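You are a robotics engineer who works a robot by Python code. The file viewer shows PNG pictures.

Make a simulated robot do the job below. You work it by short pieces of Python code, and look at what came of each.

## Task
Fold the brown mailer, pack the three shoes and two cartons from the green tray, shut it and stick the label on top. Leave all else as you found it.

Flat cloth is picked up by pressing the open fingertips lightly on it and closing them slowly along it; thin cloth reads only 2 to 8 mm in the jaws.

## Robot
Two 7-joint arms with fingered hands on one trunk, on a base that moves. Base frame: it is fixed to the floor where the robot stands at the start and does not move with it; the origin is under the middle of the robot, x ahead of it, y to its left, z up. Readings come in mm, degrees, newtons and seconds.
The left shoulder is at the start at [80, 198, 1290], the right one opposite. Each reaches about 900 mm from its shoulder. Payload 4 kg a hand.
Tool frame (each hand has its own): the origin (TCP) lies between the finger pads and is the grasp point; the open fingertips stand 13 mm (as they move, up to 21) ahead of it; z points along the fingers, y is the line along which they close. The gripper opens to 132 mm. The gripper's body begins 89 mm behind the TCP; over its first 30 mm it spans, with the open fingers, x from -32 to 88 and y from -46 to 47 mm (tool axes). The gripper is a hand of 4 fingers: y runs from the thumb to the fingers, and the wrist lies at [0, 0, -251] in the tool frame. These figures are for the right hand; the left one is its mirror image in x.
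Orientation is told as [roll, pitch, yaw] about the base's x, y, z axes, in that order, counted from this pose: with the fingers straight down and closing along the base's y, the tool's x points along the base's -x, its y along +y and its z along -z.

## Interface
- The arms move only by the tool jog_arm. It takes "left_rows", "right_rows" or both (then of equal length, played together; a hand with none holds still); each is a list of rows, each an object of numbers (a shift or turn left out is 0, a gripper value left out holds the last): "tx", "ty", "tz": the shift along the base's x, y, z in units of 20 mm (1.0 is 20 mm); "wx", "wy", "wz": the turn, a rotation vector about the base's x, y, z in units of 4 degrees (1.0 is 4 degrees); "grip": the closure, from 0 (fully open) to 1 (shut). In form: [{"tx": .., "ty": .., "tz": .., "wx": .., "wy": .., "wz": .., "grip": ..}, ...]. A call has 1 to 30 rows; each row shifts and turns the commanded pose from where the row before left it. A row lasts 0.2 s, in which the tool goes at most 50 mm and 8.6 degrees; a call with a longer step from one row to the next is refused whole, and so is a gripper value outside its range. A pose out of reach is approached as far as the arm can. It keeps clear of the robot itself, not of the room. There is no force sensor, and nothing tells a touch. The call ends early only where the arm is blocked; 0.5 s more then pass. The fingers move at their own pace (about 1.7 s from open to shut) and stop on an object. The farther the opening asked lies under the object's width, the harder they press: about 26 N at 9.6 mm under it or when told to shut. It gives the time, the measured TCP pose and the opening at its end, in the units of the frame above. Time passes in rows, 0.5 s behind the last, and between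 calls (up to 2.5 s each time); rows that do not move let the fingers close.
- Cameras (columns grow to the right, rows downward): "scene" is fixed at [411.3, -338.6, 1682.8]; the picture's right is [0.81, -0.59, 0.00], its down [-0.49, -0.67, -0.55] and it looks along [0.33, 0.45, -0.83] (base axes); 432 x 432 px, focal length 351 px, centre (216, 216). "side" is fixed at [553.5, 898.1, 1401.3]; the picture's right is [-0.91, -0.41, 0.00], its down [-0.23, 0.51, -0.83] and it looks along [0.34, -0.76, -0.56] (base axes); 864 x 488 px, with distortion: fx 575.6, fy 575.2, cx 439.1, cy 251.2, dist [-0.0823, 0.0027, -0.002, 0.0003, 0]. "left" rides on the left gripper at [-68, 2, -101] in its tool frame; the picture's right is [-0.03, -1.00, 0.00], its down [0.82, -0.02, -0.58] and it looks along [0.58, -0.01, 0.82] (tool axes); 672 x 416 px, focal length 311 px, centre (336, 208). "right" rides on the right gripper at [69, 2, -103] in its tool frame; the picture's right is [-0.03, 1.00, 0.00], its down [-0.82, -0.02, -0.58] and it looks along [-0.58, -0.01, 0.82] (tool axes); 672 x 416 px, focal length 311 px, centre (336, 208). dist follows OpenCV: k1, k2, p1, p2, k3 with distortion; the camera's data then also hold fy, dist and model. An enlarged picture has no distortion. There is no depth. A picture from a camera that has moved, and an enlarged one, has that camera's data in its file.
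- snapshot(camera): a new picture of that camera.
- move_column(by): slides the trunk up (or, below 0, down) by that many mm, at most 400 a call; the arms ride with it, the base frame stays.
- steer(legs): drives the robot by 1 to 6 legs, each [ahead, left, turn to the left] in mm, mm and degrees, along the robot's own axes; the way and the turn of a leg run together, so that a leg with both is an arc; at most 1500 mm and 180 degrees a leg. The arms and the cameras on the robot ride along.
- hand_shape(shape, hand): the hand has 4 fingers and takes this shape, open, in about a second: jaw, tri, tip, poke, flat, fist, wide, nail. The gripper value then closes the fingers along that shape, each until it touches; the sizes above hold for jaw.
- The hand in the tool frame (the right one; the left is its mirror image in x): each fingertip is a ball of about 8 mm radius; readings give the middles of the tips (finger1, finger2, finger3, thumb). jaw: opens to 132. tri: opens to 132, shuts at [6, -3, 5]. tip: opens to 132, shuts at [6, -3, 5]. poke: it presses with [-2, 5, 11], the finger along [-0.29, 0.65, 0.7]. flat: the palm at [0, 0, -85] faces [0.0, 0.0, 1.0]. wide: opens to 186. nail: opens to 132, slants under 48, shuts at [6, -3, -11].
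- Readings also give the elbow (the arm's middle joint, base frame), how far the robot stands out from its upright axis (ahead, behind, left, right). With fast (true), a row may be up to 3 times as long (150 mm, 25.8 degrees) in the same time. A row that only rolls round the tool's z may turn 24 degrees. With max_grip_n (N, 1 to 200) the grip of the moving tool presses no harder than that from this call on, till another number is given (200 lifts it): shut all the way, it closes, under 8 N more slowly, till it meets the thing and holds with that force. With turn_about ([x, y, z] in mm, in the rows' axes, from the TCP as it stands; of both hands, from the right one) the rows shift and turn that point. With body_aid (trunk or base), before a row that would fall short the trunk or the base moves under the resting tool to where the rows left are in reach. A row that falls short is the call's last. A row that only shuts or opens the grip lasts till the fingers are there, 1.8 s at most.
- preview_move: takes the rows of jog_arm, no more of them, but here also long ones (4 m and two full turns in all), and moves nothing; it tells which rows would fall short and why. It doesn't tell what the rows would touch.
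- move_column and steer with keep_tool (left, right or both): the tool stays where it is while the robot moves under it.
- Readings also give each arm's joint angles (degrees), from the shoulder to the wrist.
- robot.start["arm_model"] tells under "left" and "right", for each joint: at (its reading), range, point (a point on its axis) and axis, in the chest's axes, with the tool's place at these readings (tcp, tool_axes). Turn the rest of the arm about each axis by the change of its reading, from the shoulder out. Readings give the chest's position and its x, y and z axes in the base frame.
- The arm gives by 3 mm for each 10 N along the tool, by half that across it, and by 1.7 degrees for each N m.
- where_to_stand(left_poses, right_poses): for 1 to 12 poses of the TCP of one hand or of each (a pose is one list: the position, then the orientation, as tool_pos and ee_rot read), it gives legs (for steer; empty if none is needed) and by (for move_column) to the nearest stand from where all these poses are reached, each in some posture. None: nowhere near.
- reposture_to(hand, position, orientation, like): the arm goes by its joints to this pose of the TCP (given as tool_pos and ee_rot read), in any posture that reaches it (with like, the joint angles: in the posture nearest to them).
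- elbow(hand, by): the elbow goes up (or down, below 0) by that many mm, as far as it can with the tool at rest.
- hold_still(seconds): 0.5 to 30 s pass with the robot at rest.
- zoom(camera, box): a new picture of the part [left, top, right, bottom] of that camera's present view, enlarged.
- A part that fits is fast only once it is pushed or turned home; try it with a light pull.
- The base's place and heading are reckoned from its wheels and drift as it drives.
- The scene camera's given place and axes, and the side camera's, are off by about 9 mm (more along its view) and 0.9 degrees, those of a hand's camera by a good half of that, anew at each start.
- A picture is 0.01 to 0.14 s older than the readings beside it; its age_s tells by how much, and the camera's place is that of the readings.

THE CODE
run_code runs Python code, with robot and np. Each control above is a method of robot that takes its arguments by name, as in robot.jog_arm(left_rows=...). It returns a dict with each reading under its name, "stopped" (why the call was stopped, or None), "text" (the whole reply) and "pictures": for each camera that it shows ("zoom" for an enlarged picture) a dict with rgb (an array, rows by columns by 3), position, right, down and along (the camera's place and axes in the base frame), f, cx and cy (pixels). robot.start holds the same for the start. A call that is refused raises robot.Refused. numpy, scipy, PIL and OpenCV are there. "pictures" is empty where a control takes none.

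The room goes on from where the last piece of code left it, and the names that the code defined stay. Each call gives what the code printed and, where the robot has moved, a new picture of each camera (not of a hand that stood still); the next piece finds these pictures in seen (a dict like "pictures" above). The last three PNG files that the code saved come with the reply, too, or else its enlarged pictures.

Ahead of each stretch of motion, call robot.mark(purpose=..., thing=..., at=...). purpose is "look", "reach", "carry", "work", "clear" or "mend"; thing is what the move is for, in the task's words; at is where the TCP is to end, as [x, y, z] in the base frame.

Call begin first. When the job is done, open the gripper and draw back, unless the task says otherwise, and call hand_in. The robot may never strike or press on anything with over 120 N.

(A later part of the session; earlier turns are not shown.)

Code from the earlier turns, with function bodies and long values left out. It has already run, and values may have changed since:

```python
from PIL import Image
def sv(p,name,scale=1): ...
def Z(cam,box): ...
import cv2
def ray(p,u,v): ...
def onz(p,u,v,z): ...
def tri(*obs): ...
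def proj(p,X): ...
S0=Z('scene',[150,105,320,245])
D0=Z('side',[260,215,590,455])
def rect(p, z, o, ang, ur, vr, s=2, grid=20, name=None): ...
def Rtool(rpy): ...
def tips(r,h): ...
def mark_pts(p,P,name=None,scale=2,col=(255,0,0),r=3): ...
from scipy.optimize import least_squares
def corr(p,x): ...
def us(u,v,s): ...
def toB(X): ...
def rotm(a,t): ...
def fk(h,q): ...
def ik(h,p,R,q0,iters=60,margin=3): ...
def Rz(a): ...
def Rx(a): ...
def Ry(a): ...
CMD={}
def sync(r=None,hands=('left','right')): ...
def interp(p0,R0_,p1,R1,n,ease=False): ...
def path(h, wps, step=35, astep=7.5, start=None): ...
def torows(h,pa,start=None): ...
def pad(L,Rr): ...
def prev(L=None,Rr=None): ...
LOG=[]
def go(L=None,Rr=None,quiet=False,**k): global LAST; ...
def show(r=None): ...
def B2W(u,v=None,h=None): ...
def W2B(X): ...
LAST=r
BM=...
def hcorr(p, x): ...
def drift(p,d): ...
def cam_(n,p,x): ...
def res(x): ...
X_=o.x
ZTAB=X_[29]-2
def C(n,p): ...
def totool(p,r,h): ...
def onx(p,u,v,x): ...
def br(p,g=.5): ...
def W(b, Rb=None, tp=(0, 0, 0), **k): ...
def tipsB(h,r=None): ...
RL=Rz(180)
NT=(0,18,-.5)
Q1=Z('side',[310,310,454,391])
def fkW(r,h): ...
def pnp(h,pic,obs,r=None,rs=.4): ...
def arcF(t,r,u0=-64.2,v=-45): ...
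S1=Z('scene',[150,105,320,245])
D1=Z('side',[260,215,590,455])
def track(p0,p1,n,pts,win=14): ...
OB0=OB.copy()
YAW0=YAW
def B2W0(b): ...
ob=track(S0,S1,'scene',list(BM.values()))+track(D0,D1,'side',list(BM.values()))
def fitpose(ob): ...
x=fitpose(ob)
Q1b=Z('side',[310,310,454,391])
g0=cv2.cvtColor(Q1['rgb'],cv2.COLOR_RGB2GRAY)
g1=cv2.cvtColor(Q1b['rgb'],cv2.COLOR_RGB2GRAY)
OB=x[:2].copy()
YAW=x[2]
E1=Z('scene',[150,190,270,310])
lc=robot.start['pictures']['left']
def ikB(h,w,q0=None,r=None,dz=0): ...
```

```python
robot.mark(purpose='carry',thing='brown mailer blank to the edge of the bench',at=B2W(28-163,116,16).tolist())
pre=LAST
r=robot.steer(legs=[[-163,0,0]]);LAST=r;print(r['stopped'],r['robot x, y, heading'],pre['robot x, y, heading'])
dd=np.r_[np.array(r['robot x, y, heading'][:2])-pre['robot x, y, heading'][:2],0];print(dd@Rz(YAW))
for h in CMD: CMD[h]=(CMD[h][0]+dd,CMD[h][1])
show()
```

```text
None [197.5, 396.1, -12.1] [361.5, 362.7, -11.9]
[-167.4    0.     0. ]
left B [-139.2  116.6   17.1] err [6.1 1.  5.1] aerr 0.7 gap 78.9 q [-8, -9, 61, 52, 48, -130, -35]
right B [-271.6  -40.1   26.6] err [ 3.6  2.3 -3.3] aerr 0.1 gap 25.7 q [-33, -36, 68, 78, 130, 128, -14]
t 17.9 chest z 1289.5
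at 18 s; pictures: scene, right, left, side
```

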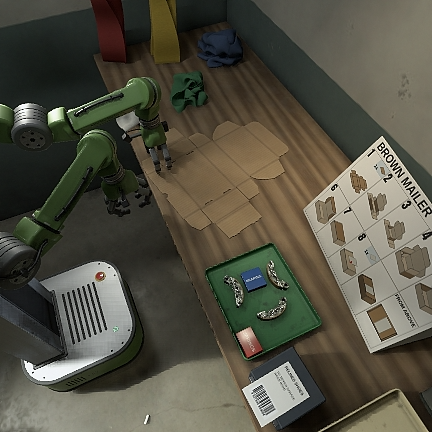

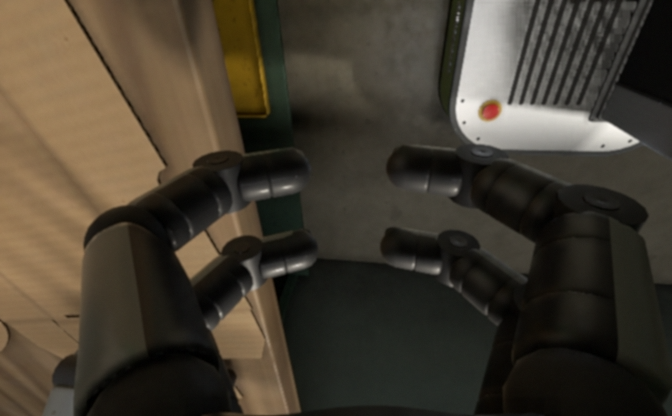

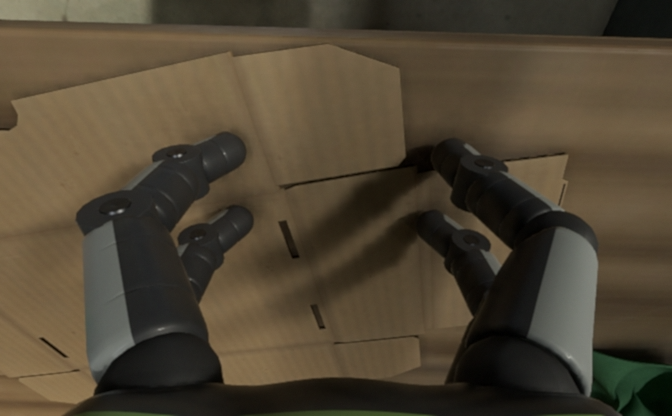

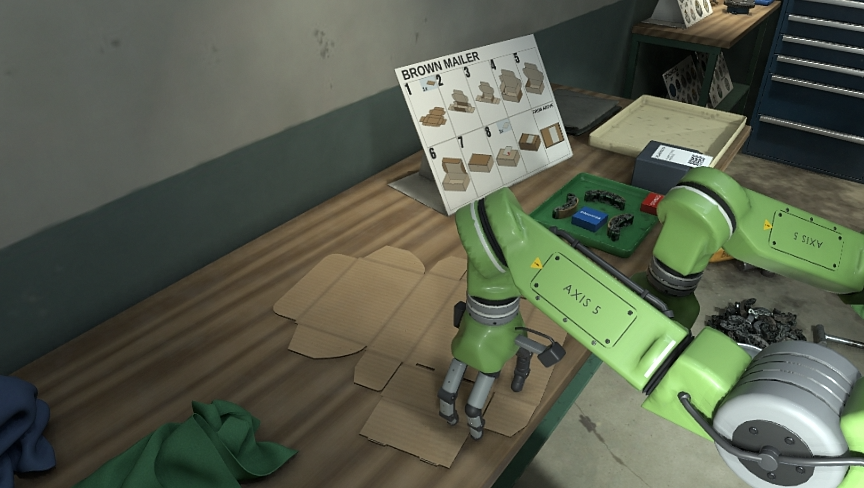

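```python
S2=Z('scene',[140,105,310,245]);D2=Z('side',[260,235,560,480])
sv(S2,'a.png',3);sv(D2,'b.png',1.5);L2=seen['left'];sv(br(L2,.7),'c.png',2);R2=seen['right'];r2=LAST
print(LAST['left_fingertips'])
```

```text
[[-18.4, 45.2, 4.6], [18.2, 46.8, 5.3], [17.5, -47.3, 5.6], [-18.3, -47.8, 5.3]]
at 18 s; pictures: a.png, b.png, c.png
```

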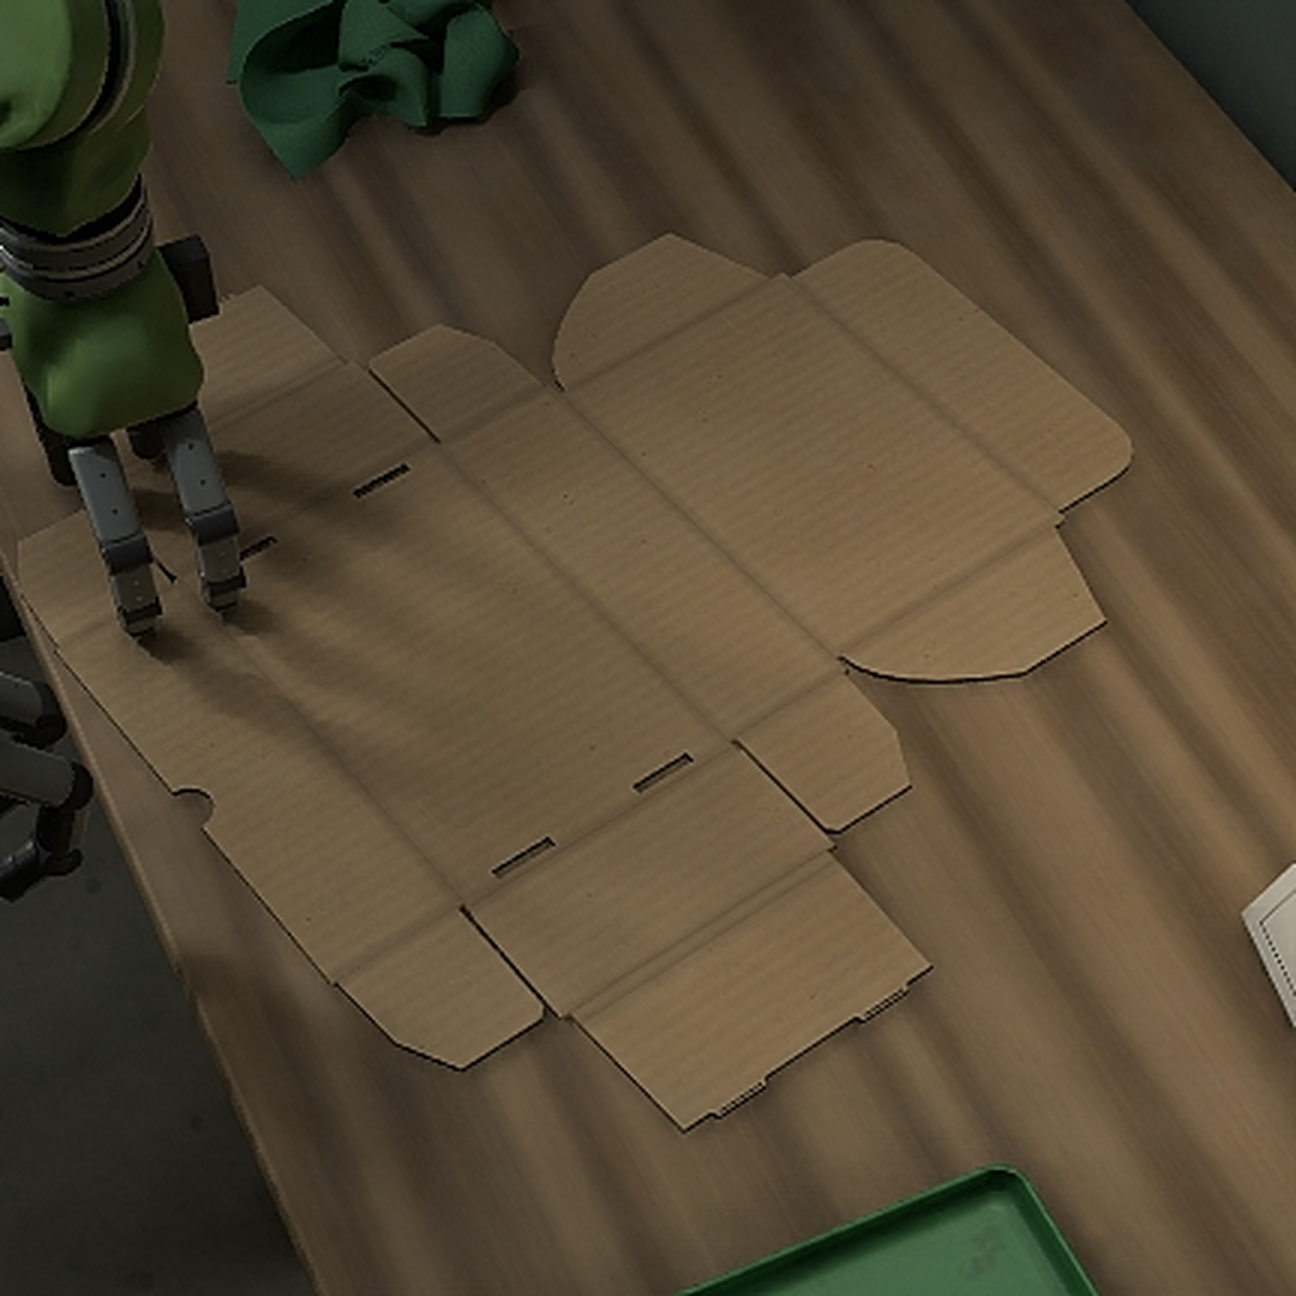

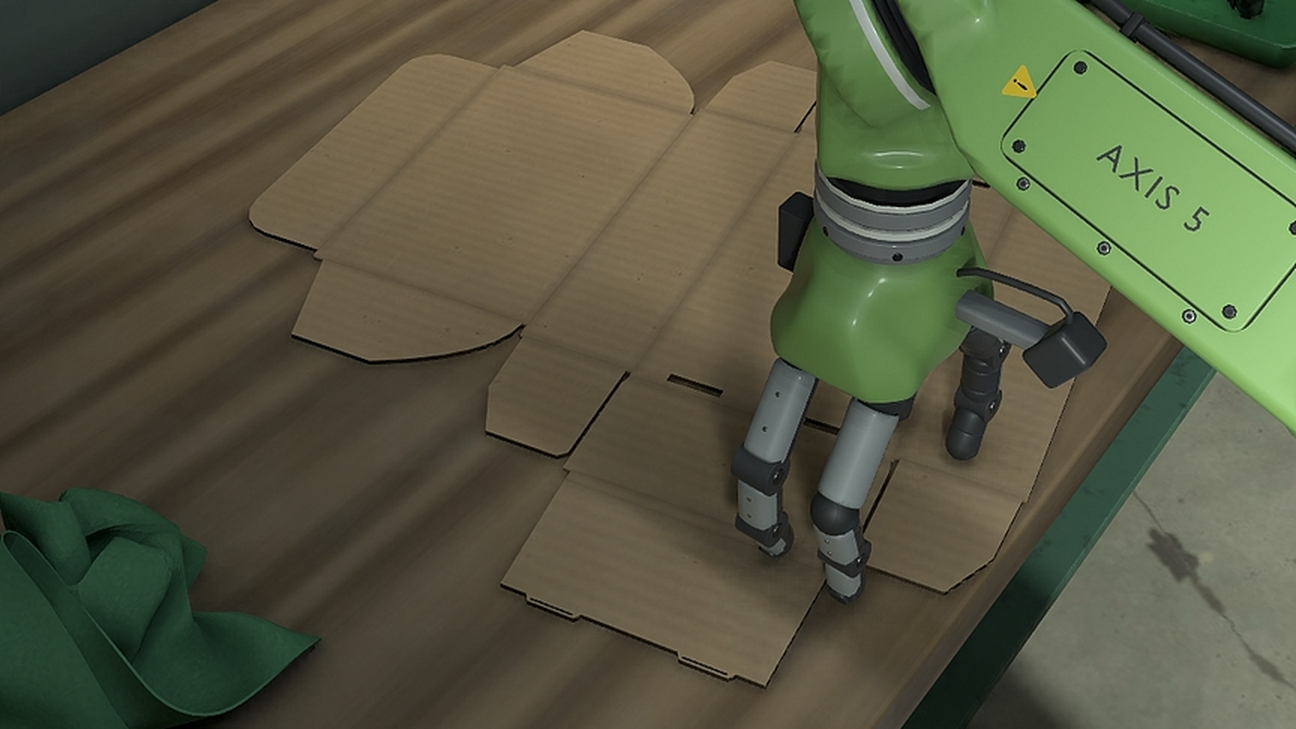

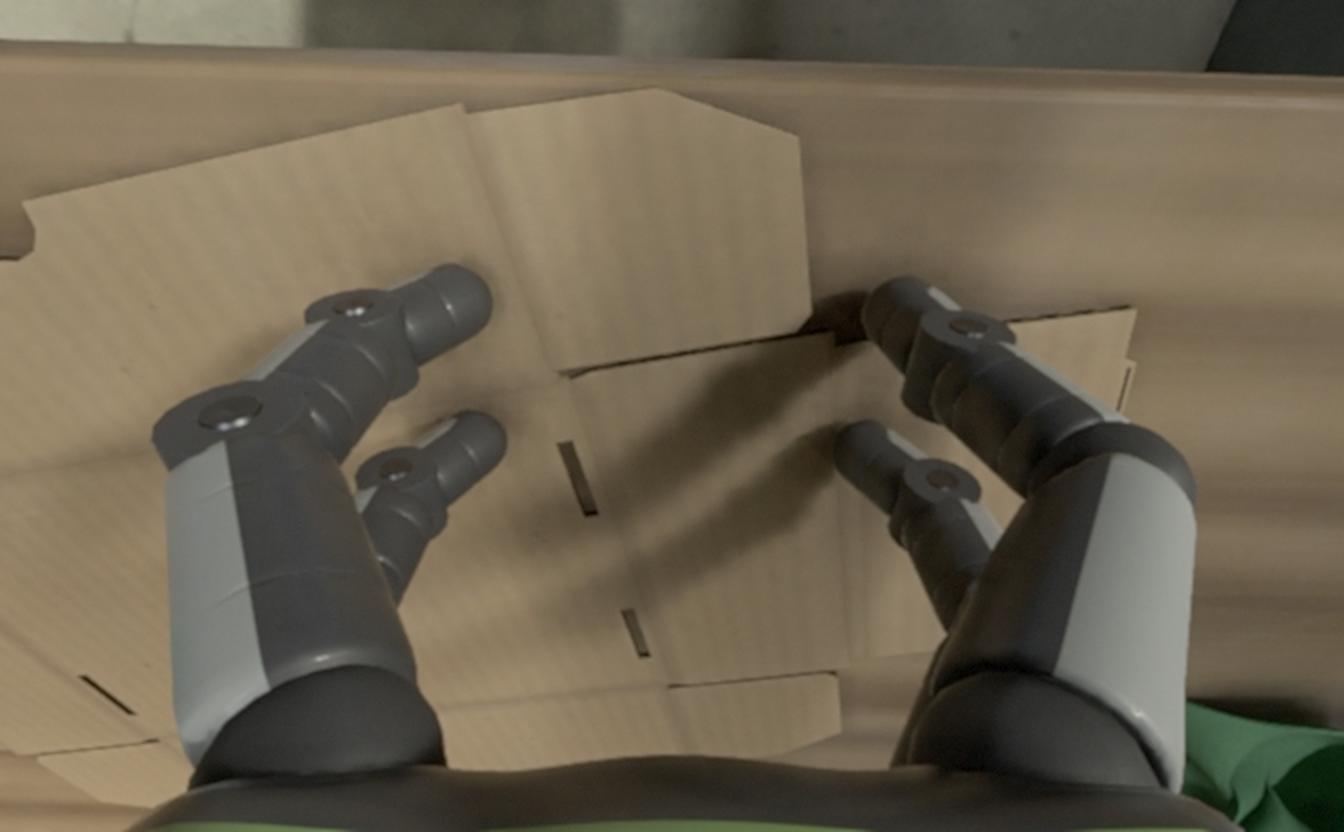

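```python
def refit(obs,tipo=()):
    global OB,YAW
    def mk(y):
        x=X_.copy();x[24:26]=y[3:5];x[26]=y[5];return x
    def f(y):
        x=mk(y);r=[]
        for n,p,b,uv in obs:
            q=cam_(n,p,x);X=np.r_[y[:2],ZTAB]+Rz(y[2])@np.array([b[0],b[1],b[2] if len(b)>2 else 2.])
            r+=list((proj(q,X)[0]-uv)*np.linalg.norm(X-q['position'])/q['f'])
        for n,p,X,uv in tipo:
            q=cam_(n,p,x);r+=list((proj(q,X)[0]-uv)*np.linalg.norm(X-q['position'])/q['f'])
        return np.r_[r,(y[3:6]-X_[24:27])/[20,20,.5]]
    o=least_squares(f,[*OB,YAW,*X_[24:27]]);print(o.x,o.fun);X_[:]=mk(o.x);OB=o.x[:2].copy();YAW=o.x[2]
TE=[B2W(-197,150,0),B2W(-205,-250,0)];dr_old=X_[24:27].copy()
ob=[('left',L2,b,us(*uv,2)) for b,uv in[((-129,105),(461,102)),(BM['earLf'],(798,137)),((-68.2,105),(560,373)),(BM['slotLf'],(578,478)),(BM['slotLb'],(636,633)),(BM['Lin_f'],(1136,308)),(BM['earLb'],(842,732)),(BM['cLb'],(669,686)),(BM['slotRb'],(106,694)),((-129,11),(22,203))]]
ob+=[('scene',S2,BM[k],us(*uv,3)) for k,uv in dict(Lin_b=(260,285),Rin_f=(684,1130),Rin_b=(931,966),slotLb=(381,481),slotRf=(523,857),slotRb=(663,772),cLb=(439,441),cRf=(461,907),cRb=(734,741),lidL=(671,234),lidR=(1105,622),earRf=(461,1068),earRb=(910,785),earLb=(441,324)).items()]
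ob+=[('side',D2,BM[k],us(*uv,1.5)) for k,uv in dict(Lin_f=(766,684),Lin_b=(501,584),slotLb=(695,385),cLb=(627,372),cLf=(895,461),lidL=(292,334),lidR=(584,31),earLb=(487,431),earLf=(945,591),earRb=(770,62)).items()]
refit(ob);print(dr_old)
def redrift(X,a,b):
    c=np.array([360,360,0.]);Y=Rz(-a[2])@(X-c-np.r_[a[:2],0]);return Rz(b[2])@Y+c+np.r_[b[:2],0]
TE=[redrift(X,dr_old,X_[24:27]) for X in TE];print(TE,W2B(TE[0]),W2B(TE[1]))
print([W2B(onz(C('left',L2),*us(u,v,2),ZTAB)) for u,v in[(10,41),(1330,75)]])
show();print(tipsB('left'))
sv(br(Z('side',[420,400,492,441])),'a.png',1.5);sv(br(Z('scene',[140,160,212,232])),'b.png',2.5)
```

```text
[792.5 287.6  -0.2   5.4   6.3  -0.5] [-0.5 -0.6  0.5 -0.3 -0.8  0.7  0.4  0.7  0.4  1.   0.7  0.6 -0.   0.4  0.5  1.2 -0.   1.9 -0.9 -1.6  0.9  0.  -0.1 -0.3 -0.1 -0.1  0.5 -0.1  0.1  0.2 -0.
  0.3 -0.5  0.   0.3  0.   0.2  0.  -1.1 -0.2 -0.  -0.1  0.2  0.1  0.1 -0.1 -1.   0.1 -0.7  0.6  0.  -0.4 -0.1  0.4  0.6  0.   0.5 -0.4  0.5 -0.1 -0.  -0.7
 -0.3 -0.3 -0.6  0.6  0.1 -0.8 -0.1 -0.  -0.1]
[ 8.3  6.6 -0.5]
[array([673.8, 463.7, 819.8]), array([585.9,  73.4, 819.8])] [-119.3  175.7    0. ] [-205.8 -214.9    0. ]
[array([-153.,   29.,    0.]), array([-102.3,  262.3,    0. ])]
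left B [-66.3 132.1  17.1] err [6.1 1.  5.1] aerr 0.7 gap 78.9 q [-8, -9, 61, 52, 48, -130, -35]
right B [-226.8    4.5   26.6] err [ 3.6  2.3 -3.3] aerr 0.1 gap 25.7 q [-33, -36, 68, 78, 130, 128, -14]
t 17.9 chest z 1289.5
[[-94.2  92.1  12.6]
 [-58.8  82.4  12.3]
 [-38.8 174.4  11.3]
 [-73.7 182.7  11.3]]
at 18 s; pictures: a.png, b.png
```

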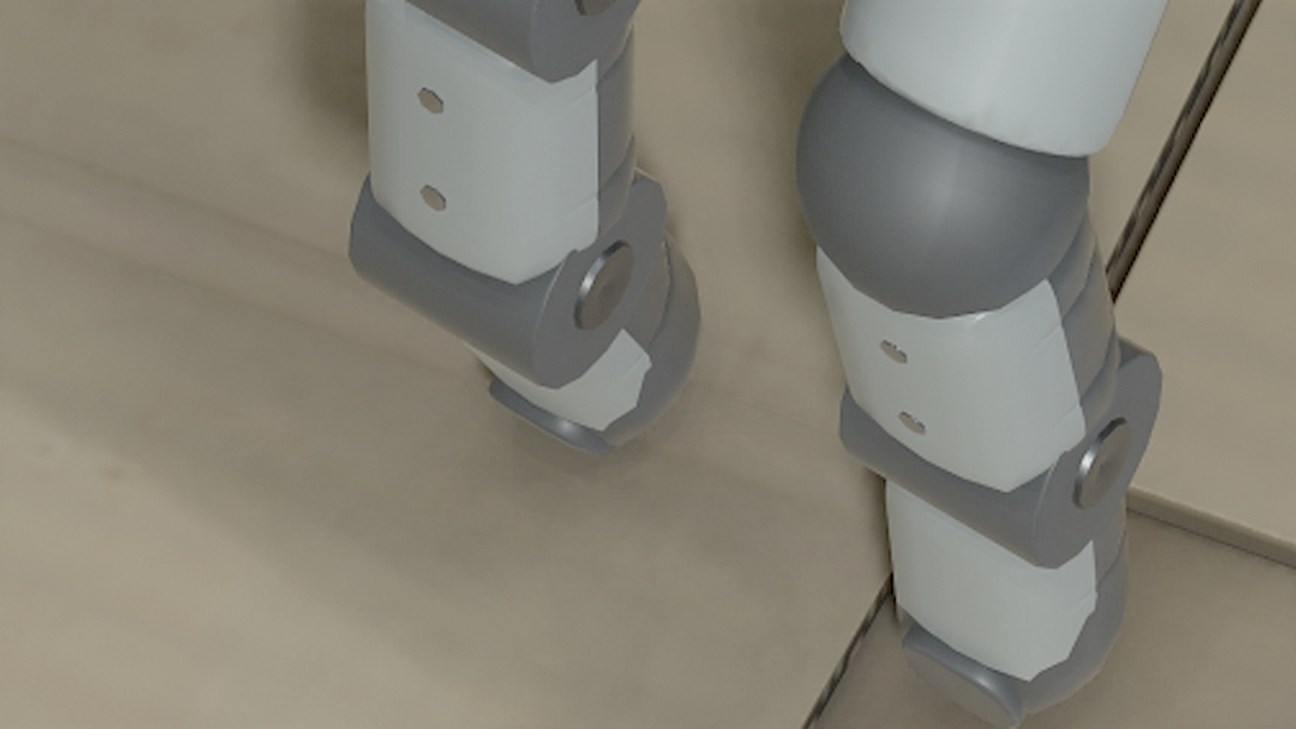

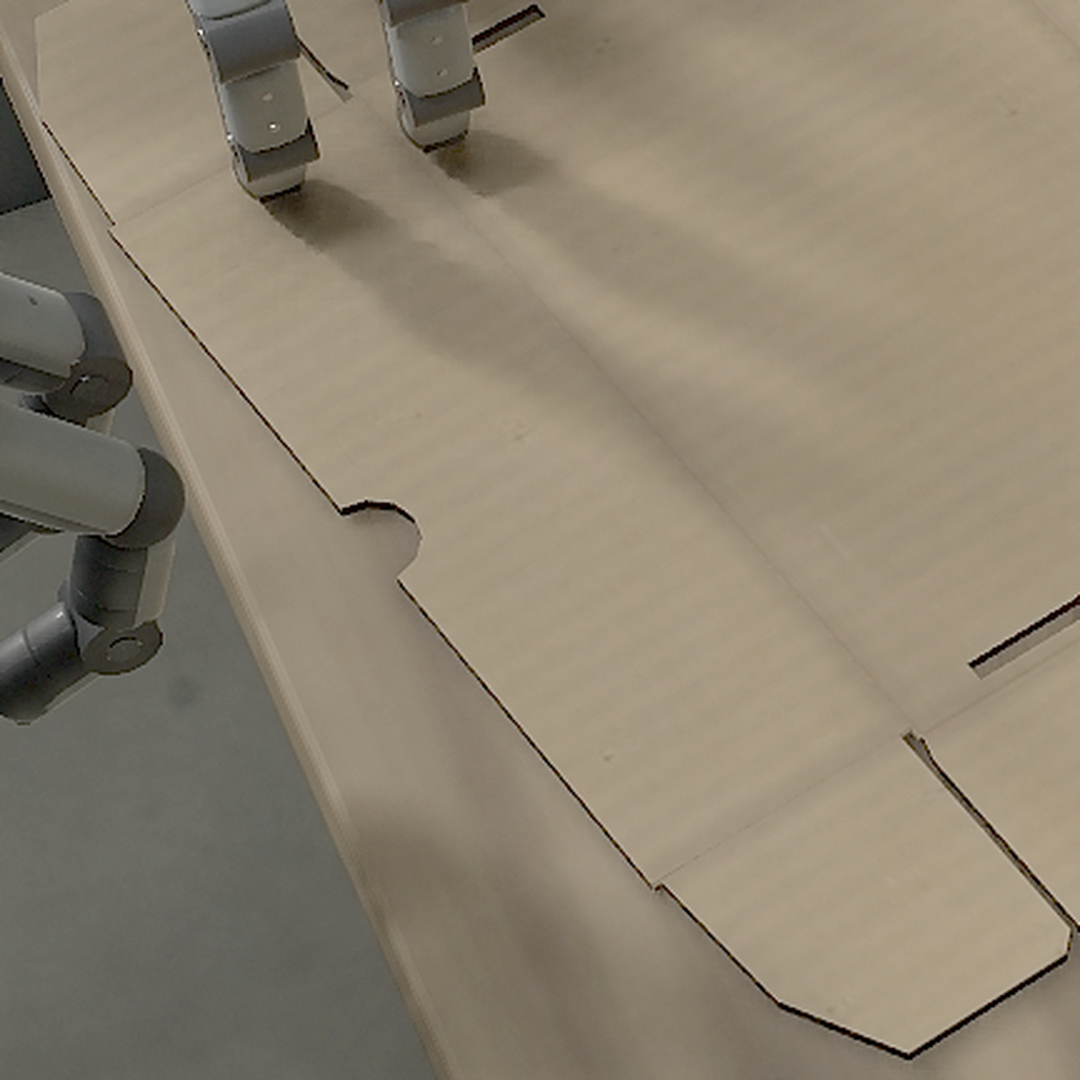

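```python
cl=totool(C('left',L2),r2,'left');print(cl['position'])
print('gap80 DIP',onx(cl,*us(355,305,2),-26),onx(cl,*us(399,468,2),10),onx(cl,*us(967,326,2),-26),'PIP',onx(cl,*us(231,412,2),-26.5),'tip',onx(cl,*us(455,303,2),-18),onx(cl,*us(905,318,2),-18))
l0=robot.start['pictures']['left'];cl0=totool(C('left',l0),robot.start,'left')
print('open DIP',onx(cl0,130,157,-26),'PIP',onx(cl0,108,209,-26.5),'tip',onx(cl0,157,151,-18))
pnp('left',L2,[((b[0],b[1],2),uv) for n,p,b,uv in ob if n=='left'])
for r in LOG: print(r['time'],W2B(r['left_tool_pos'])[2].round(1),W2B(fkW(r,'left'))[2].round(1),r['left_joint angles'],r['left_fingertips'])
print(r2['left_joint angles'])
```

```text
[ -74.1    1.8 -112.8]
gap80 DIP [-26.   55.8 -11.7] [ 10.   55.6 -13. ] [-26.  -52.  -13.9] PIP [-26.5  57.7 -45.7] tip [-18.   45.    7.3] [-18.  -49.    5.6]
open DIP [-26.   70.1 -15.7] PIP [-26.5  58.6 -47.7] tip [-18.   73.6   6.7]
shiftB [-0.3  0.2  0.8] rot [-0.  -0.1  0. ] TCP [-66.7 132.4  17.9] res [-0.3 -0.3  0.2 -0.1 -0.8  0.5  0.4  0.4  0.2  0.3 -0.3  0.6 -0.6 -0.6  0.2  0.4  0.8  0.8  0.1 -1.5]
7.3 122.4 123.7 [-1.1, -19.8, 84.2, 52.0, 69.5, -158.7, -19.3] [[-17.8, 21.5, -11.0], [18.0, 20.3, -10.4], [17.9, -20.9, -11.2], [-16.9, -19.9, -10.4]]
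13.2 17.8 17.6 [-8.2, -8.5, 60.8, 51.7, 47.5, -130.5, -34.7] [[-17.5, 47.1, 5.1], [17.4, 47.3, 4.6], [18.2, -47.0, 5.1], [-18.3, -47.8, 5.3]]
14.3 18.2 18.0 [-8.4, -8.5, 60.8, 51.8, 47.2, -130.5, -34.9] [[-18.3, 47.6, 4.5], [17.4, 47.3, 4.6], [17.9, -47.5, 6.4], [-18.3, -47.8, 5.3]]
15.8 15.8 18.6 [-8.3, -8.6, 60.9, 51.9, 47.5, -130.4, -34.9] [[-18.3, 47.6, 4.5], [17.4, 47.3, 4.6], [18.1, -49.0, 4.9], [-18.3, -47.8, 5.3]]
[-8.2, -8.6, 60.8, 51.9, 47.5, -130.3, -35.1]
at 18 s; pictures: none, as the robot has not moved
```

```python
TYAW=np.degrees(np.arctan2(*(TE[0]-TE[1])[[1,0]]))-90;print(TYAW)
o0=redrift(np.r_[OB0,ZTAB],dr_old,X_[24:27]);d_=(o0-TE[0])@Rz(TYAW);TO=o0-Rz(TYAW)@[d_[0],0,0];print(TO,d_)
def T2W(b): return TO+Rz(TYAW)@np.array(b,float)
def W2T(X): return (np.array(X,float)-TO)@Rz(TYAW)
p0,Rc=CMD['left']
L=path('left',[dict(p=p0+[3,0,12],n=1),W((-20,108,32),RL,g=.2,n=2),W((25,85,22),RL,g=.04,n=3)])
r=prev(L)
if 'every row is in reach' in r['text']:
    robot.mark(purpose='mend',thing='brown mailer blank',at=B2W(25,85,14).tolist())
    go(L);print(LAST['left_fingertips'],W2B(fkW(LAST,'left')))
```

```text
-12.69091902801759
[641.6 321.1 819.8] [ 195.  -146.2    0. ]
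every row is in reach
left fingertips at the last pose, as now bent (base frame): [[805.0, 328.0, 842.0], [841.0, 326.0, 842.0], [842.0, 420.0, 842.0], [806.0, 422.0, 841.0]]
left B [31.6 87.6 25.2] err [6.6 2.6 3.2] aerr 0.7 gap 127.5 q [-9, 23, 42, 31, 40, -118, -29]
right B [-227.     5.9   28.3] err [ 3.4  3.7 -1.6] aerr 0.1 gap 25.7 q [-33, -37, 68, 78, 130, 129, -14]
t 20.1 chest z 1289.5
[[-18.4, 71.2, 6.6], [17.5, 71.9, 5.1], [18.3, -72.0, 5.3], [-18.3, -72.2, 5.2]] [31.2 86.2 26.4]
at 20 s; pictures: scene, left, side
```

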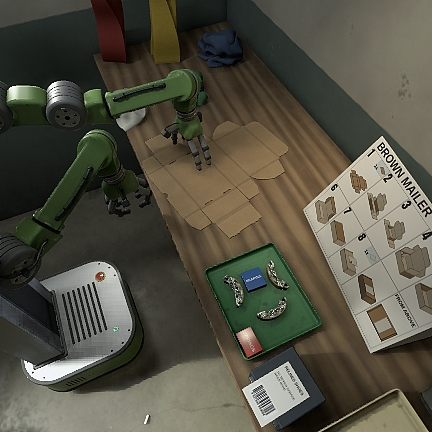

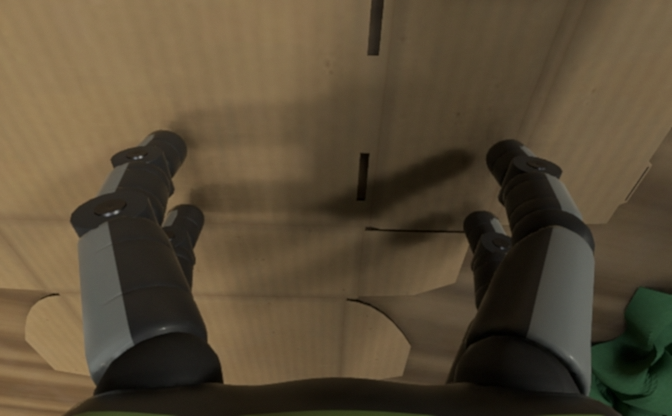

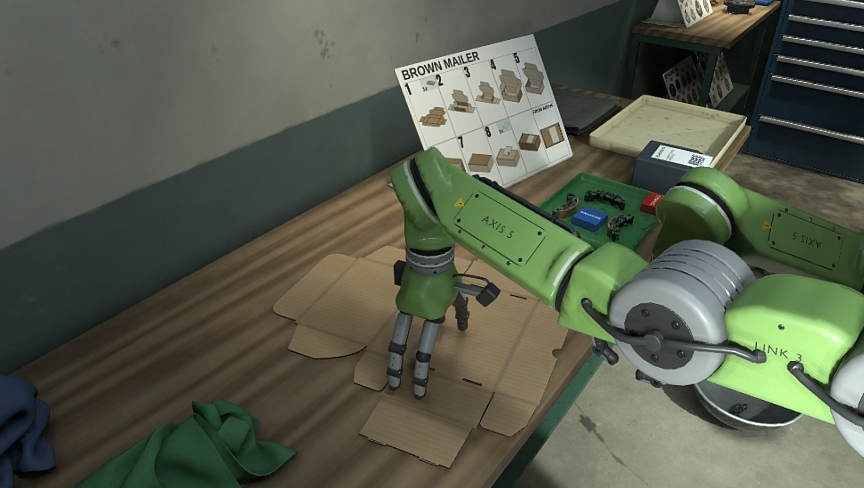

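```python
CMD['left']=(CMD['left'][0]+[6,1.8,3.8],CMD['left'][1]);CMD['right']=(CMD['right'][0]+[3.7,2.7,-2.5],CMD['right'][1])
w0=W((31,87,11.5),RL,n=2)
OBt=T2W((37,0,0))[:2];OBs,YAWs=OB.copy(),YAW
OB,YAW=OBt,TYAW
RH=Ry(-35)@Rz(90);TIP44=(0,30,-11)
L=path('left',[w0,W((31,87,11.5),RL,n=8)])
Rr=path('right',[W((-175,-60,20),Ry(-20)@Rz(90),TIP44,n=4,g=.667),W((-165,-60,-16),RH,TIP44,n=6)])
r=prev(L,Rr)
if 'every row is in reach' in r['text']:
    robot.mark(purpose='carry',thing='brown mailer blank to the edge of the bench',at=L[-1][0].tolist())
    go(L,Rr);print(LAST['left_fingertips'],LAST['right_fingertips']);print(tipsB('right'))
# outline model of the blank
def panels(a):
    # a: fold angles; returns dict of 3D polygons in the blank frame (mid-plane at h=1.1)
    g=lambda k:a.get(k,0.)
    def H(p,ax,t):
        R=rotm(np.array(ax,float),np.radians(t));p=np.array([p[0],p[1],1.1]);M=np.eye(4);M[:3,:3]=R;M[:3,3]=p-R@p;return M
    out={}
    def add(n,M,pts): out[n]=(M@np.array([[u,v,1.1,1] for u,v in pts]).T).T[:,:3]
    I=np.eye(4);add('base',I,[(-66,-107),(66,-107),(66,107),(-66,107)])
    F=H((-66,0),(0,1,0),g('F'));add('F',F,[(-66,-105),(-66,105),(-129,105),(-129,11),(-121,8),(-118,0),(-121,-8),(-129,-11),(-129,-105)])
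    B=H((66,0),(0,-1,0),g('B'));add('B',B,[(66,-105),(66,105),(129,105),(129,-105)])
    Ld=B@H((129,0),(0,-1,0),g('lid'));add('lid',Ld,[(129,-96),(129,96),(257.5,96),(257.5,-96)])
    T=Ld@H((257.5,0),(0,-1,0),g('T'));add('T',T,[(257.5,-92),(257.5,92),(295,92),(309,86),(315,72),(315,-72),(309,-86),(295,-92)])
    for s,n in((1,'L'),(-1,'R')):
        add('eF'+n,F@H((0,s*104.5),(s,0,0),g('eF'+n)),[(-68.5,s*104.5),(-68.5,s*162),(-72,s*166.3),(-110.8,s*166.3),(-124,s*141),(-127,s*104.5)])
        add('eB'+n,B@H((0,s*104.5),(s,0,0),g('eB'+n)),[(69,s*104.5),(69,s*162),(73,s*166.3),(110.8,s*166.3),(124.5,s*141),(127,s*104.5)])
        add('d'+n,Ld@H((0,s*96),(s,0,0),g('d'+n)),[(131,s*96),(134,s*108),(143,s*120),(160,s*134),(186,s*150.2),(231.7,s*150.2),(251,s*96)])
        S=H((0,s*107),(s,0,0),g('S'+n));add('S'+n,S,[(-67.5,s*107),(67.5,s*107),(67.5,s*171),(-67.5,s*171)])
        S2_=S@H((0,s*171),(s,0,0),g('I'+n)/2);add('s'+n,S2_,[(-63.5,s*171),(63.5,s*171),(63.5,s*177),(-63.5,s*177)])
        S3=S2_@H((0,s*177),(s,0,0),g('I'+n)/2);add('I'+n,S3,[(-63.5,s*177),(63.5,s*177),(60.2,s*237.7),(48,s*237.7),(46,s*241.3),(24,s*241.3),(22,s*237.7),(-22,s*237.7),(-24,s*241.3),(-46,s*241.3),(-48,s*237.7),(-60.2,s*237.7)])
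        for u in(-35,35): add('slot%s%d'%(n,u),I,[(u-13.8,s*99),(u+13.8,s*99),(u+13.8,s*103.4),(u-13.8,s*103.4)])
    return out
ANG={}
def overlay(n,pic,name=None,scale=2,a=None,g=.7,only=None):
    p=C(n,pic);im=cv2.resize(br(pic,g)['rgb'],None,fx=scale,fy=scale,interpolation=cv2.INTER_CUBIC)
    for k,P in panels(ANG if a is None else a).items():
        if only and k not in only: continue
        for i in range(len(P)):
            Xs=np.array([B2W(P[i]+(P[(i+1)%len(P)]-P[i])*t) for t in np.linspace(0,1,6)])
            if ((Xs-p['position'])@p['along']).min()<15: continue
            q=(proj(p,Xs)+.5)*scale-.5
            if np.abs(q).max()<2e4: cv2.polylines(im,[(q*16).round().astype(np.int32)],False,(255,0,0),1,cv2.LINE_AA,4)
    if name: Image.fromarray(im).save(name)
    return im
S3=Z('scene',[115,110,285,270]);overlay('scene',S3,'a.png',3);overlay('right',robot.snapshot(camera='right')['pictures']['right'],'b.png');overlay('left',robot.snapshot(camera='left')['pictures']['left'],'c.png');
```

```text
every row is in reach
left fingertips at the last pose, as now bent (base frame): [[694.0, 325.0, 827.0], [729.0, 316.0, 828.0], [760.0, 457.0, 826.0], [725.0, 465.0, 827.0]]
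right fingertips at the last pose, as now bent (base frame): [[506.0, 272.0, 810.0], [515.0, 307.0, 810.0], [548.0, 300.0, 834.0], [540.0, 265.0, 834.0]]
left B [33.3 86.3 16.2] err [ 2.1 -1.2  4.7] aerr 0.6 gap 126.3 q [-12, -5, 60, 48, 46, -128, -34]
right B [-135.3  -58.7   -6.2] err [-0.9  1.5  1.6] aerr 0.3 gap 41.9 q [-51, -50, 46, 102, 126, 91, 26]
t 23.3 chest z 1288.5
[[-17.5, 71.4, 4.5], [17.5, 71.9, 5.1], [17.3, -71.5, 5.1], [-19.7, -71.8, 4.9]] [[17.5, 29.7, -11.0], [-17.8, 30.3, -11.0], [-17.4, -30.0, -10.5], [17.2, -30.4, -10.7]]
[[-165.9  -76.2  -14.4]
 [-166.5  -40.9  -14.5]
 [-116.8  -41.4   19.7]
 [-116.5  -76.    19.9]]
at 23 s; pictures: scene, right, left, side, a.png, b.png, c.png
```

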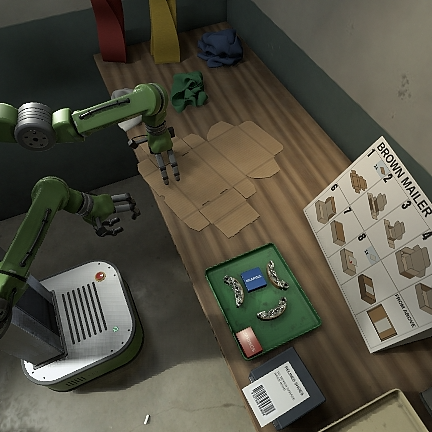

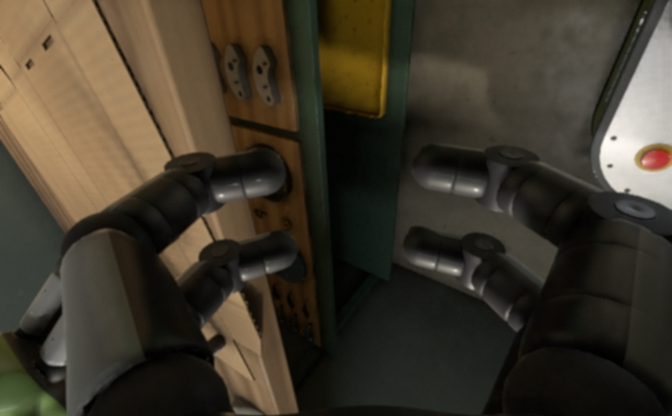

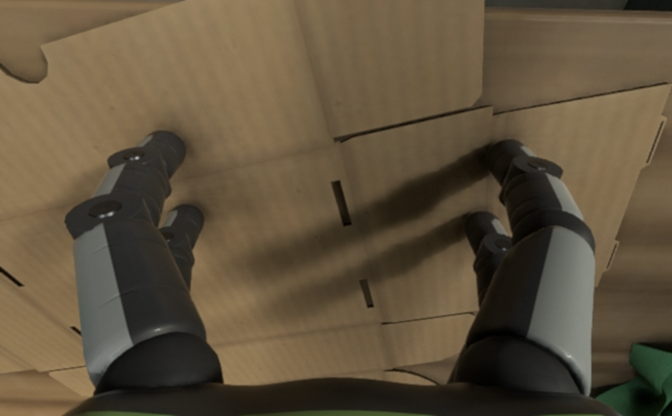

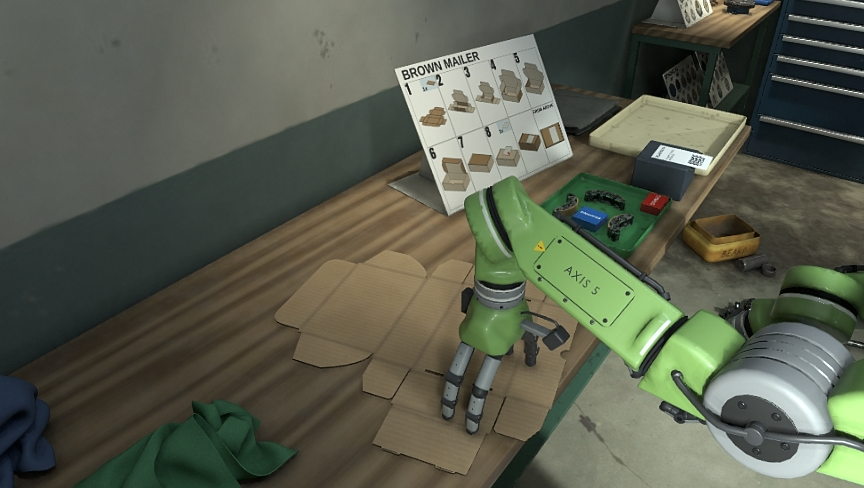

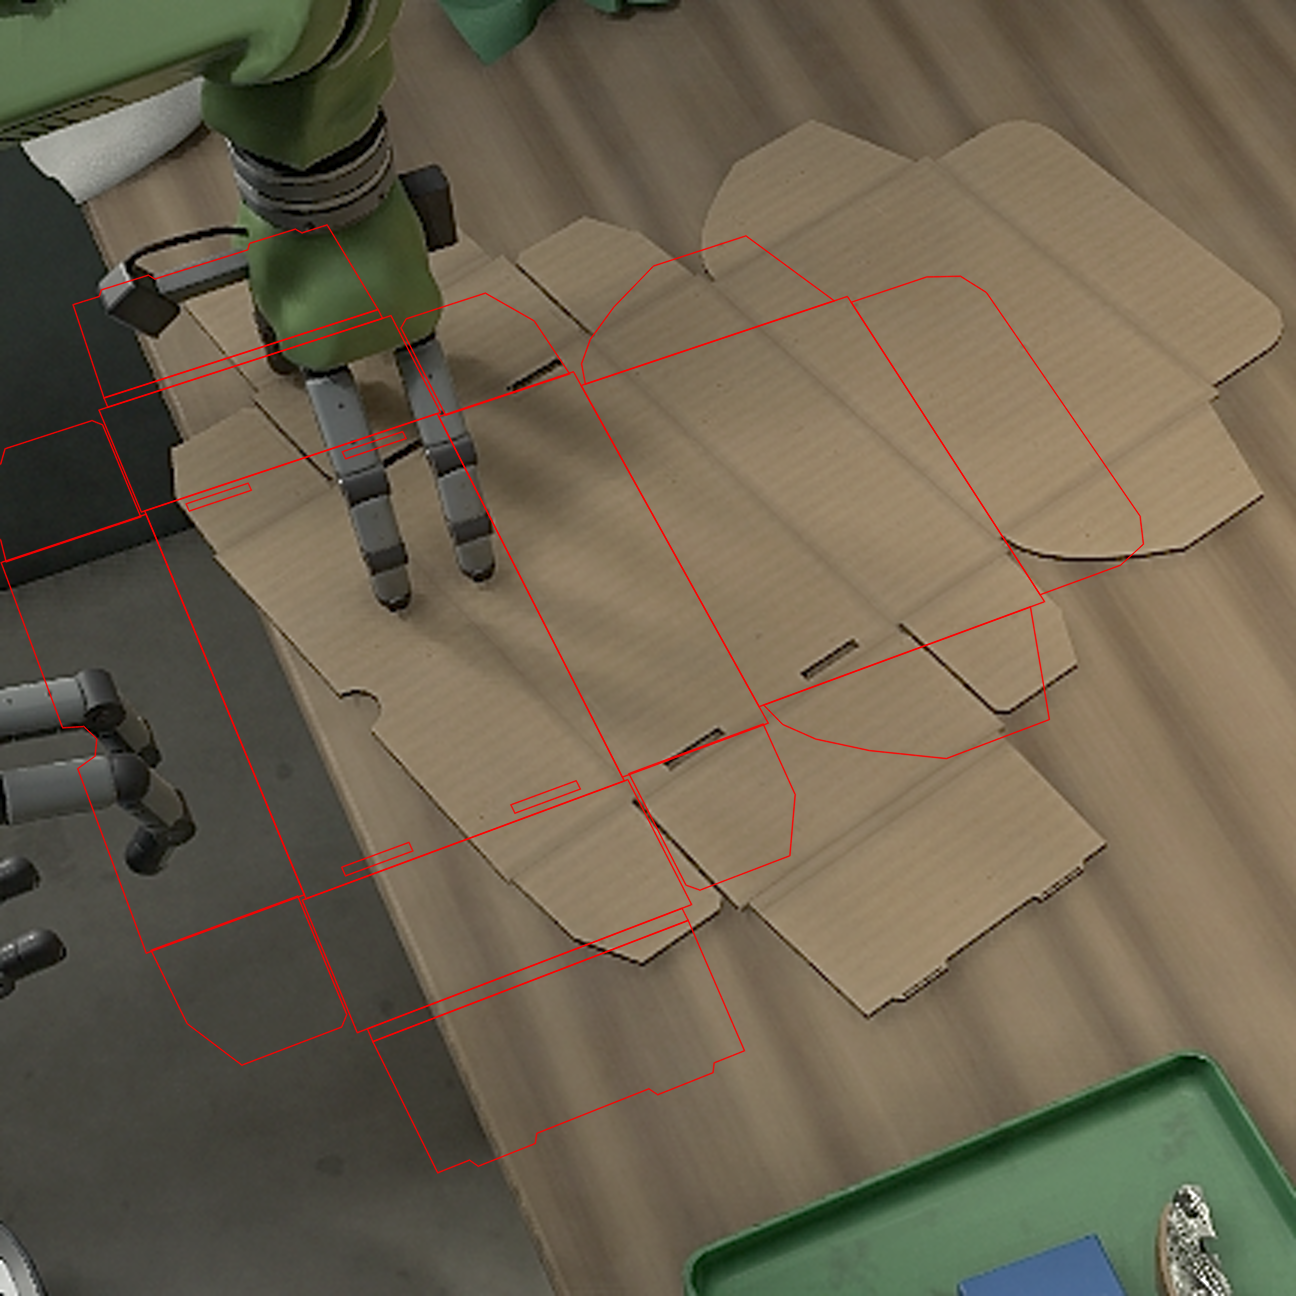

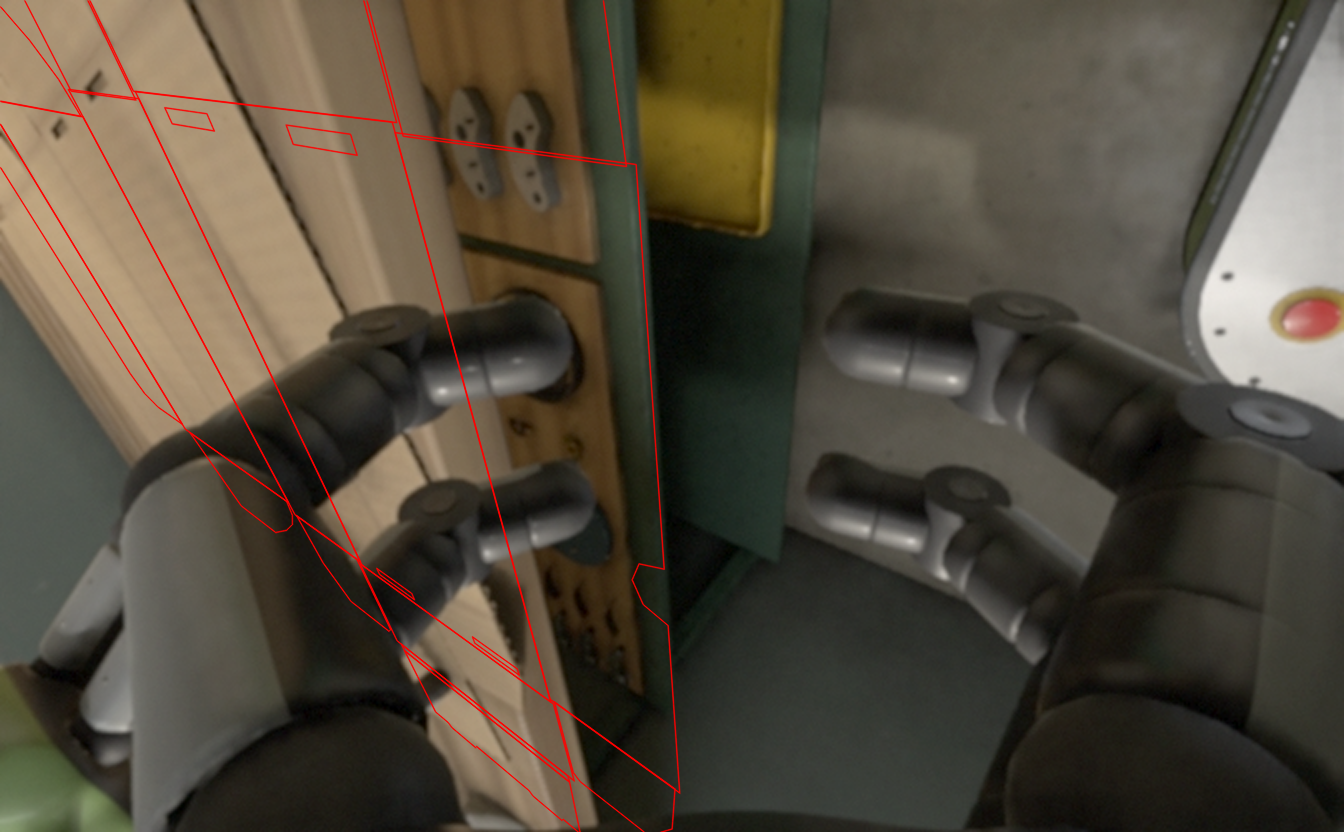

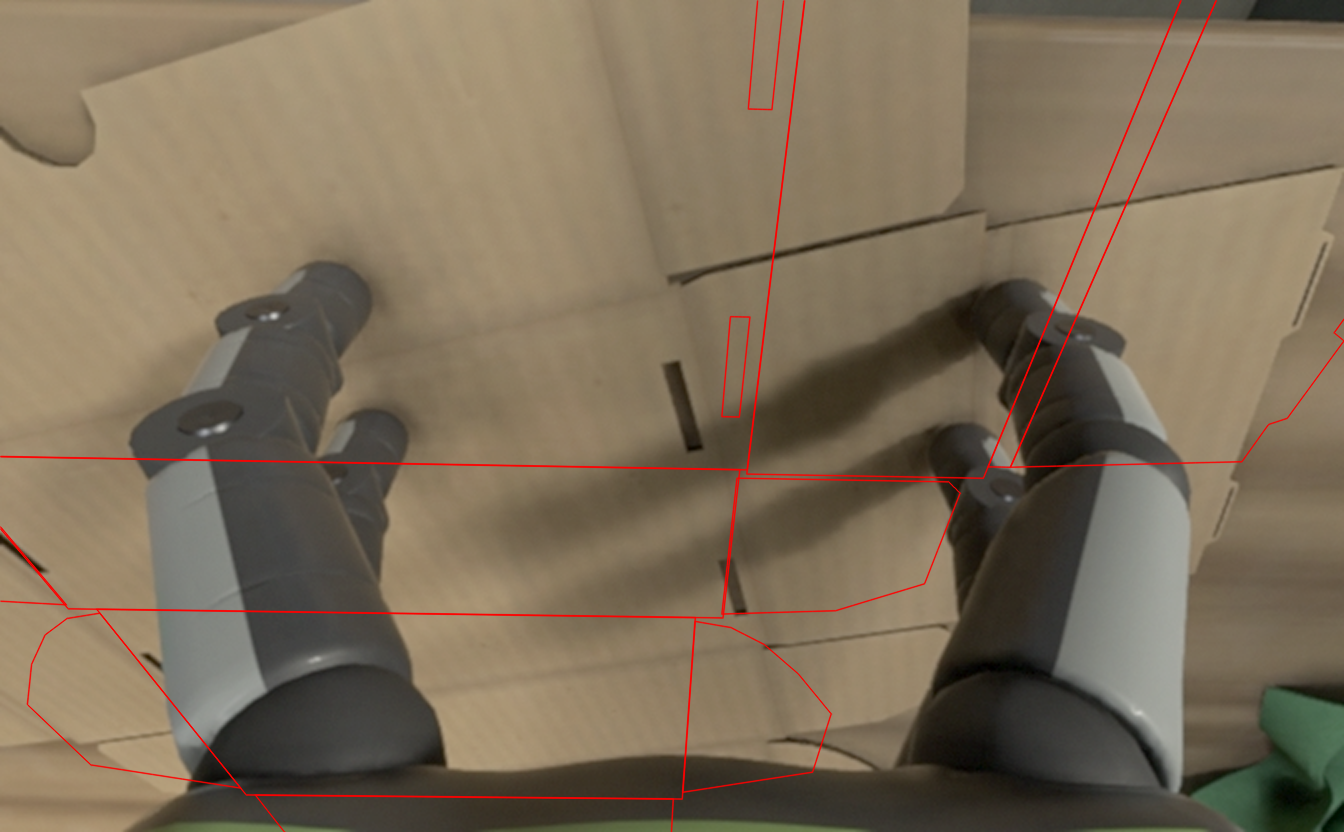

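```python
L3=robot.snapshot(camera='left')['pictures']['left']
ob=[('left',L3,b,us(*uv,2)) for b,uv in[((-68.2,105),(668,278)),(BM['slotLf'],(683,406)),(BM['slotLb'],(733,586)),(BM['cLb'],(764,647)),((-129,11),(81,91)),((-67.5,171),(986,211)),((67.5,171),(951,626))]]
ob+=[('scene',S3,BM[k],us(*uv,3)) for k,uv in dict(Rin_f=(867,1016),Rin_b=(1105,845),slotRf=(694,749),slotRb=(829,658),cLb=(591,331),cRf=(634,801),cRb=(901,626),lidL=(812,121),lidR=(1262,494),earRf=(641,963),earRb=(1076,664),earLb=(586,217)).items()]
OB,YAW=OBs,YAWs
refit(ob)
for b in[(-110.8,166),(-124,141),(-129,105),(-129,85),(-129,60),(-129,30),(-129,0),(0,0),(-66,107),(-66,-107)]: print(b,W2T(B2W(b[0],b[1],0)))
print(W2B(LAST['chest position']));show()
print([W2T(onz(C('left',L3),*us(u,v,2),ZTAB)) for u,v in[(975,14),(1340,20),(975,40)]])
```

```text
[780.6 289.5   1.8   5.7   5.8  -0.8] [-0.6  1.  -0.3  0.8 -0.7  1.2 -0.8  1.  -0.3 -1.5 -0.8  1.3  3.3 -1.8 -0.4 -0.3 -0.  -0.5 -0.2 -0.1  0.3  0.6 -0.4  1.5  0.1 -0.3 -0.5 -0.2  0.2 -0.3  0.5
  0.5 -0.  -0.6  0.4 -0.2  0.   0.1  0.  -0.  -0.5]
(-110.8, 166) [ -6.4 132.7  -0. ]
(-124, 141) [-12.9 105.2  -0. ]
(-129, 105) [-8.7 69.1 -0. ]
(-129, 85) [-3.7 49.7 -0. ]
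(-129, 60) [ 2.6 25.5 -0. ]
(-129, 30) [10.1 -3.5 -0. ]
(-129, 0) [ 17.6 -32.5  -0. ]
(0, 0) [142.5  -0.3  -0. ]
(-66, 107) [51.8 86.8 -0. ]
(-66, -107) [ 105.3 -120.4   -0. ]
[-579.2  125.1  468.7]
left B [-48.2 101.8  16.2] err [ 2.1 -1.2  4.7] aerr 0.6 gap 126.3 q [-12, -5, 60, 48, 46, -128, -34]
right B [-247.8    3.7   -6.2] err [-0.9  1.5  1.6] aerr 0.3 gap 41.9 q [-51, -50, 46, 102, 126, 91, 26]
t 23.3 chest z 1288.5
[array([  0.2, 137.1,  -0. ]), array([ -0.5, 201. ,  -0. ]), array([  4. , 138.3,  -0. ])]
at 23 s; pictures: none, as the robot has not moved
```

```python
RLp=Ry(-20)@Rz(180);RRp=Ry(-20)
NL=(-18,0,-11);NR=(18,0,-11)
p0,Rc=CMD['left']
L=path('left',[dict(p=p0+[0,0,18],n=2,g=.15),W((40,190,35),RLp,NL,g=.9,n=8),W((78,207,25),RLp,NL,n=4),W((78,207,12),RLp,NL,n=1),W((78,207,7),RLp,NL,n=1)])
Rr=path('right',[W((-200,-50,50),Ry(-30)@Rz(65),NR,n=4,g=.75),W((40,-190,45),Ry(-20)@Rz(8),NR,g=.9,n=8),W((78,-207,25),RRp,NR,n=2),W((78,-207,12),RRp,NR,n=1),W((78,-207,7),RRp,NR,n=1)])
r=prev(L,Rr)
if 'every row is in reach' in r['text']:
    robot.mark(purpose='mend',thing='brown mailer blank',at=Rr[-1][0].tolist())
    go(L,Rr);print(tipsB('left'));print(tipsB('right'))
    overlay('side',Z('side',[330,370,474,451]),'a.png',1.5);overlay('scene',Z('scene',[210,160,282,232]),'b.png',2.5)
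```

```text
every row is in reach
left fingertips at the last pose, as now bent (base frame): [[859.0, 427.0, 814.0], [893.0, 427.0, 826.0], [889.0, 571.0, 825.0], [855.0, 570.0, 812.0]]
right fingertips at the last pose, as now bent (base frame): [[863.0, 116.0, 828.0], [897.0, 117.0, 840.0], [899.0, 57.0, 840.0], [865.0, 56.0, 828.0]]
left B [ 98.3 206.3   5.2] err [-0.4 -0.7  2.3] aerr 0.8 gap 12.7 q [3, 5, 43, 52, 26, -97, -50]
right B [  99.  -206.7    5. ] err [0.3 0.4 2.1] aerr 0.4 gap 13.2 q [-2, 39, 18, 32, 160, 83, 53]
t 27.0 chest z 1289.8
[[ 78.3 192.7   9.5]
 [110.7 191.9  21.7]
 [111.5 220.2  21.6]
 [ 77.8 220.5   8.7]]
[[  78.5 -192.2    9. ]
 [ 111.3 -192.    21.3]
 [ 111.1 -221.4   21.9]
 [  78.3 -221.8    9.1]]
at 27 s; pictures: scene, right, left, side, a.png, b.png
```

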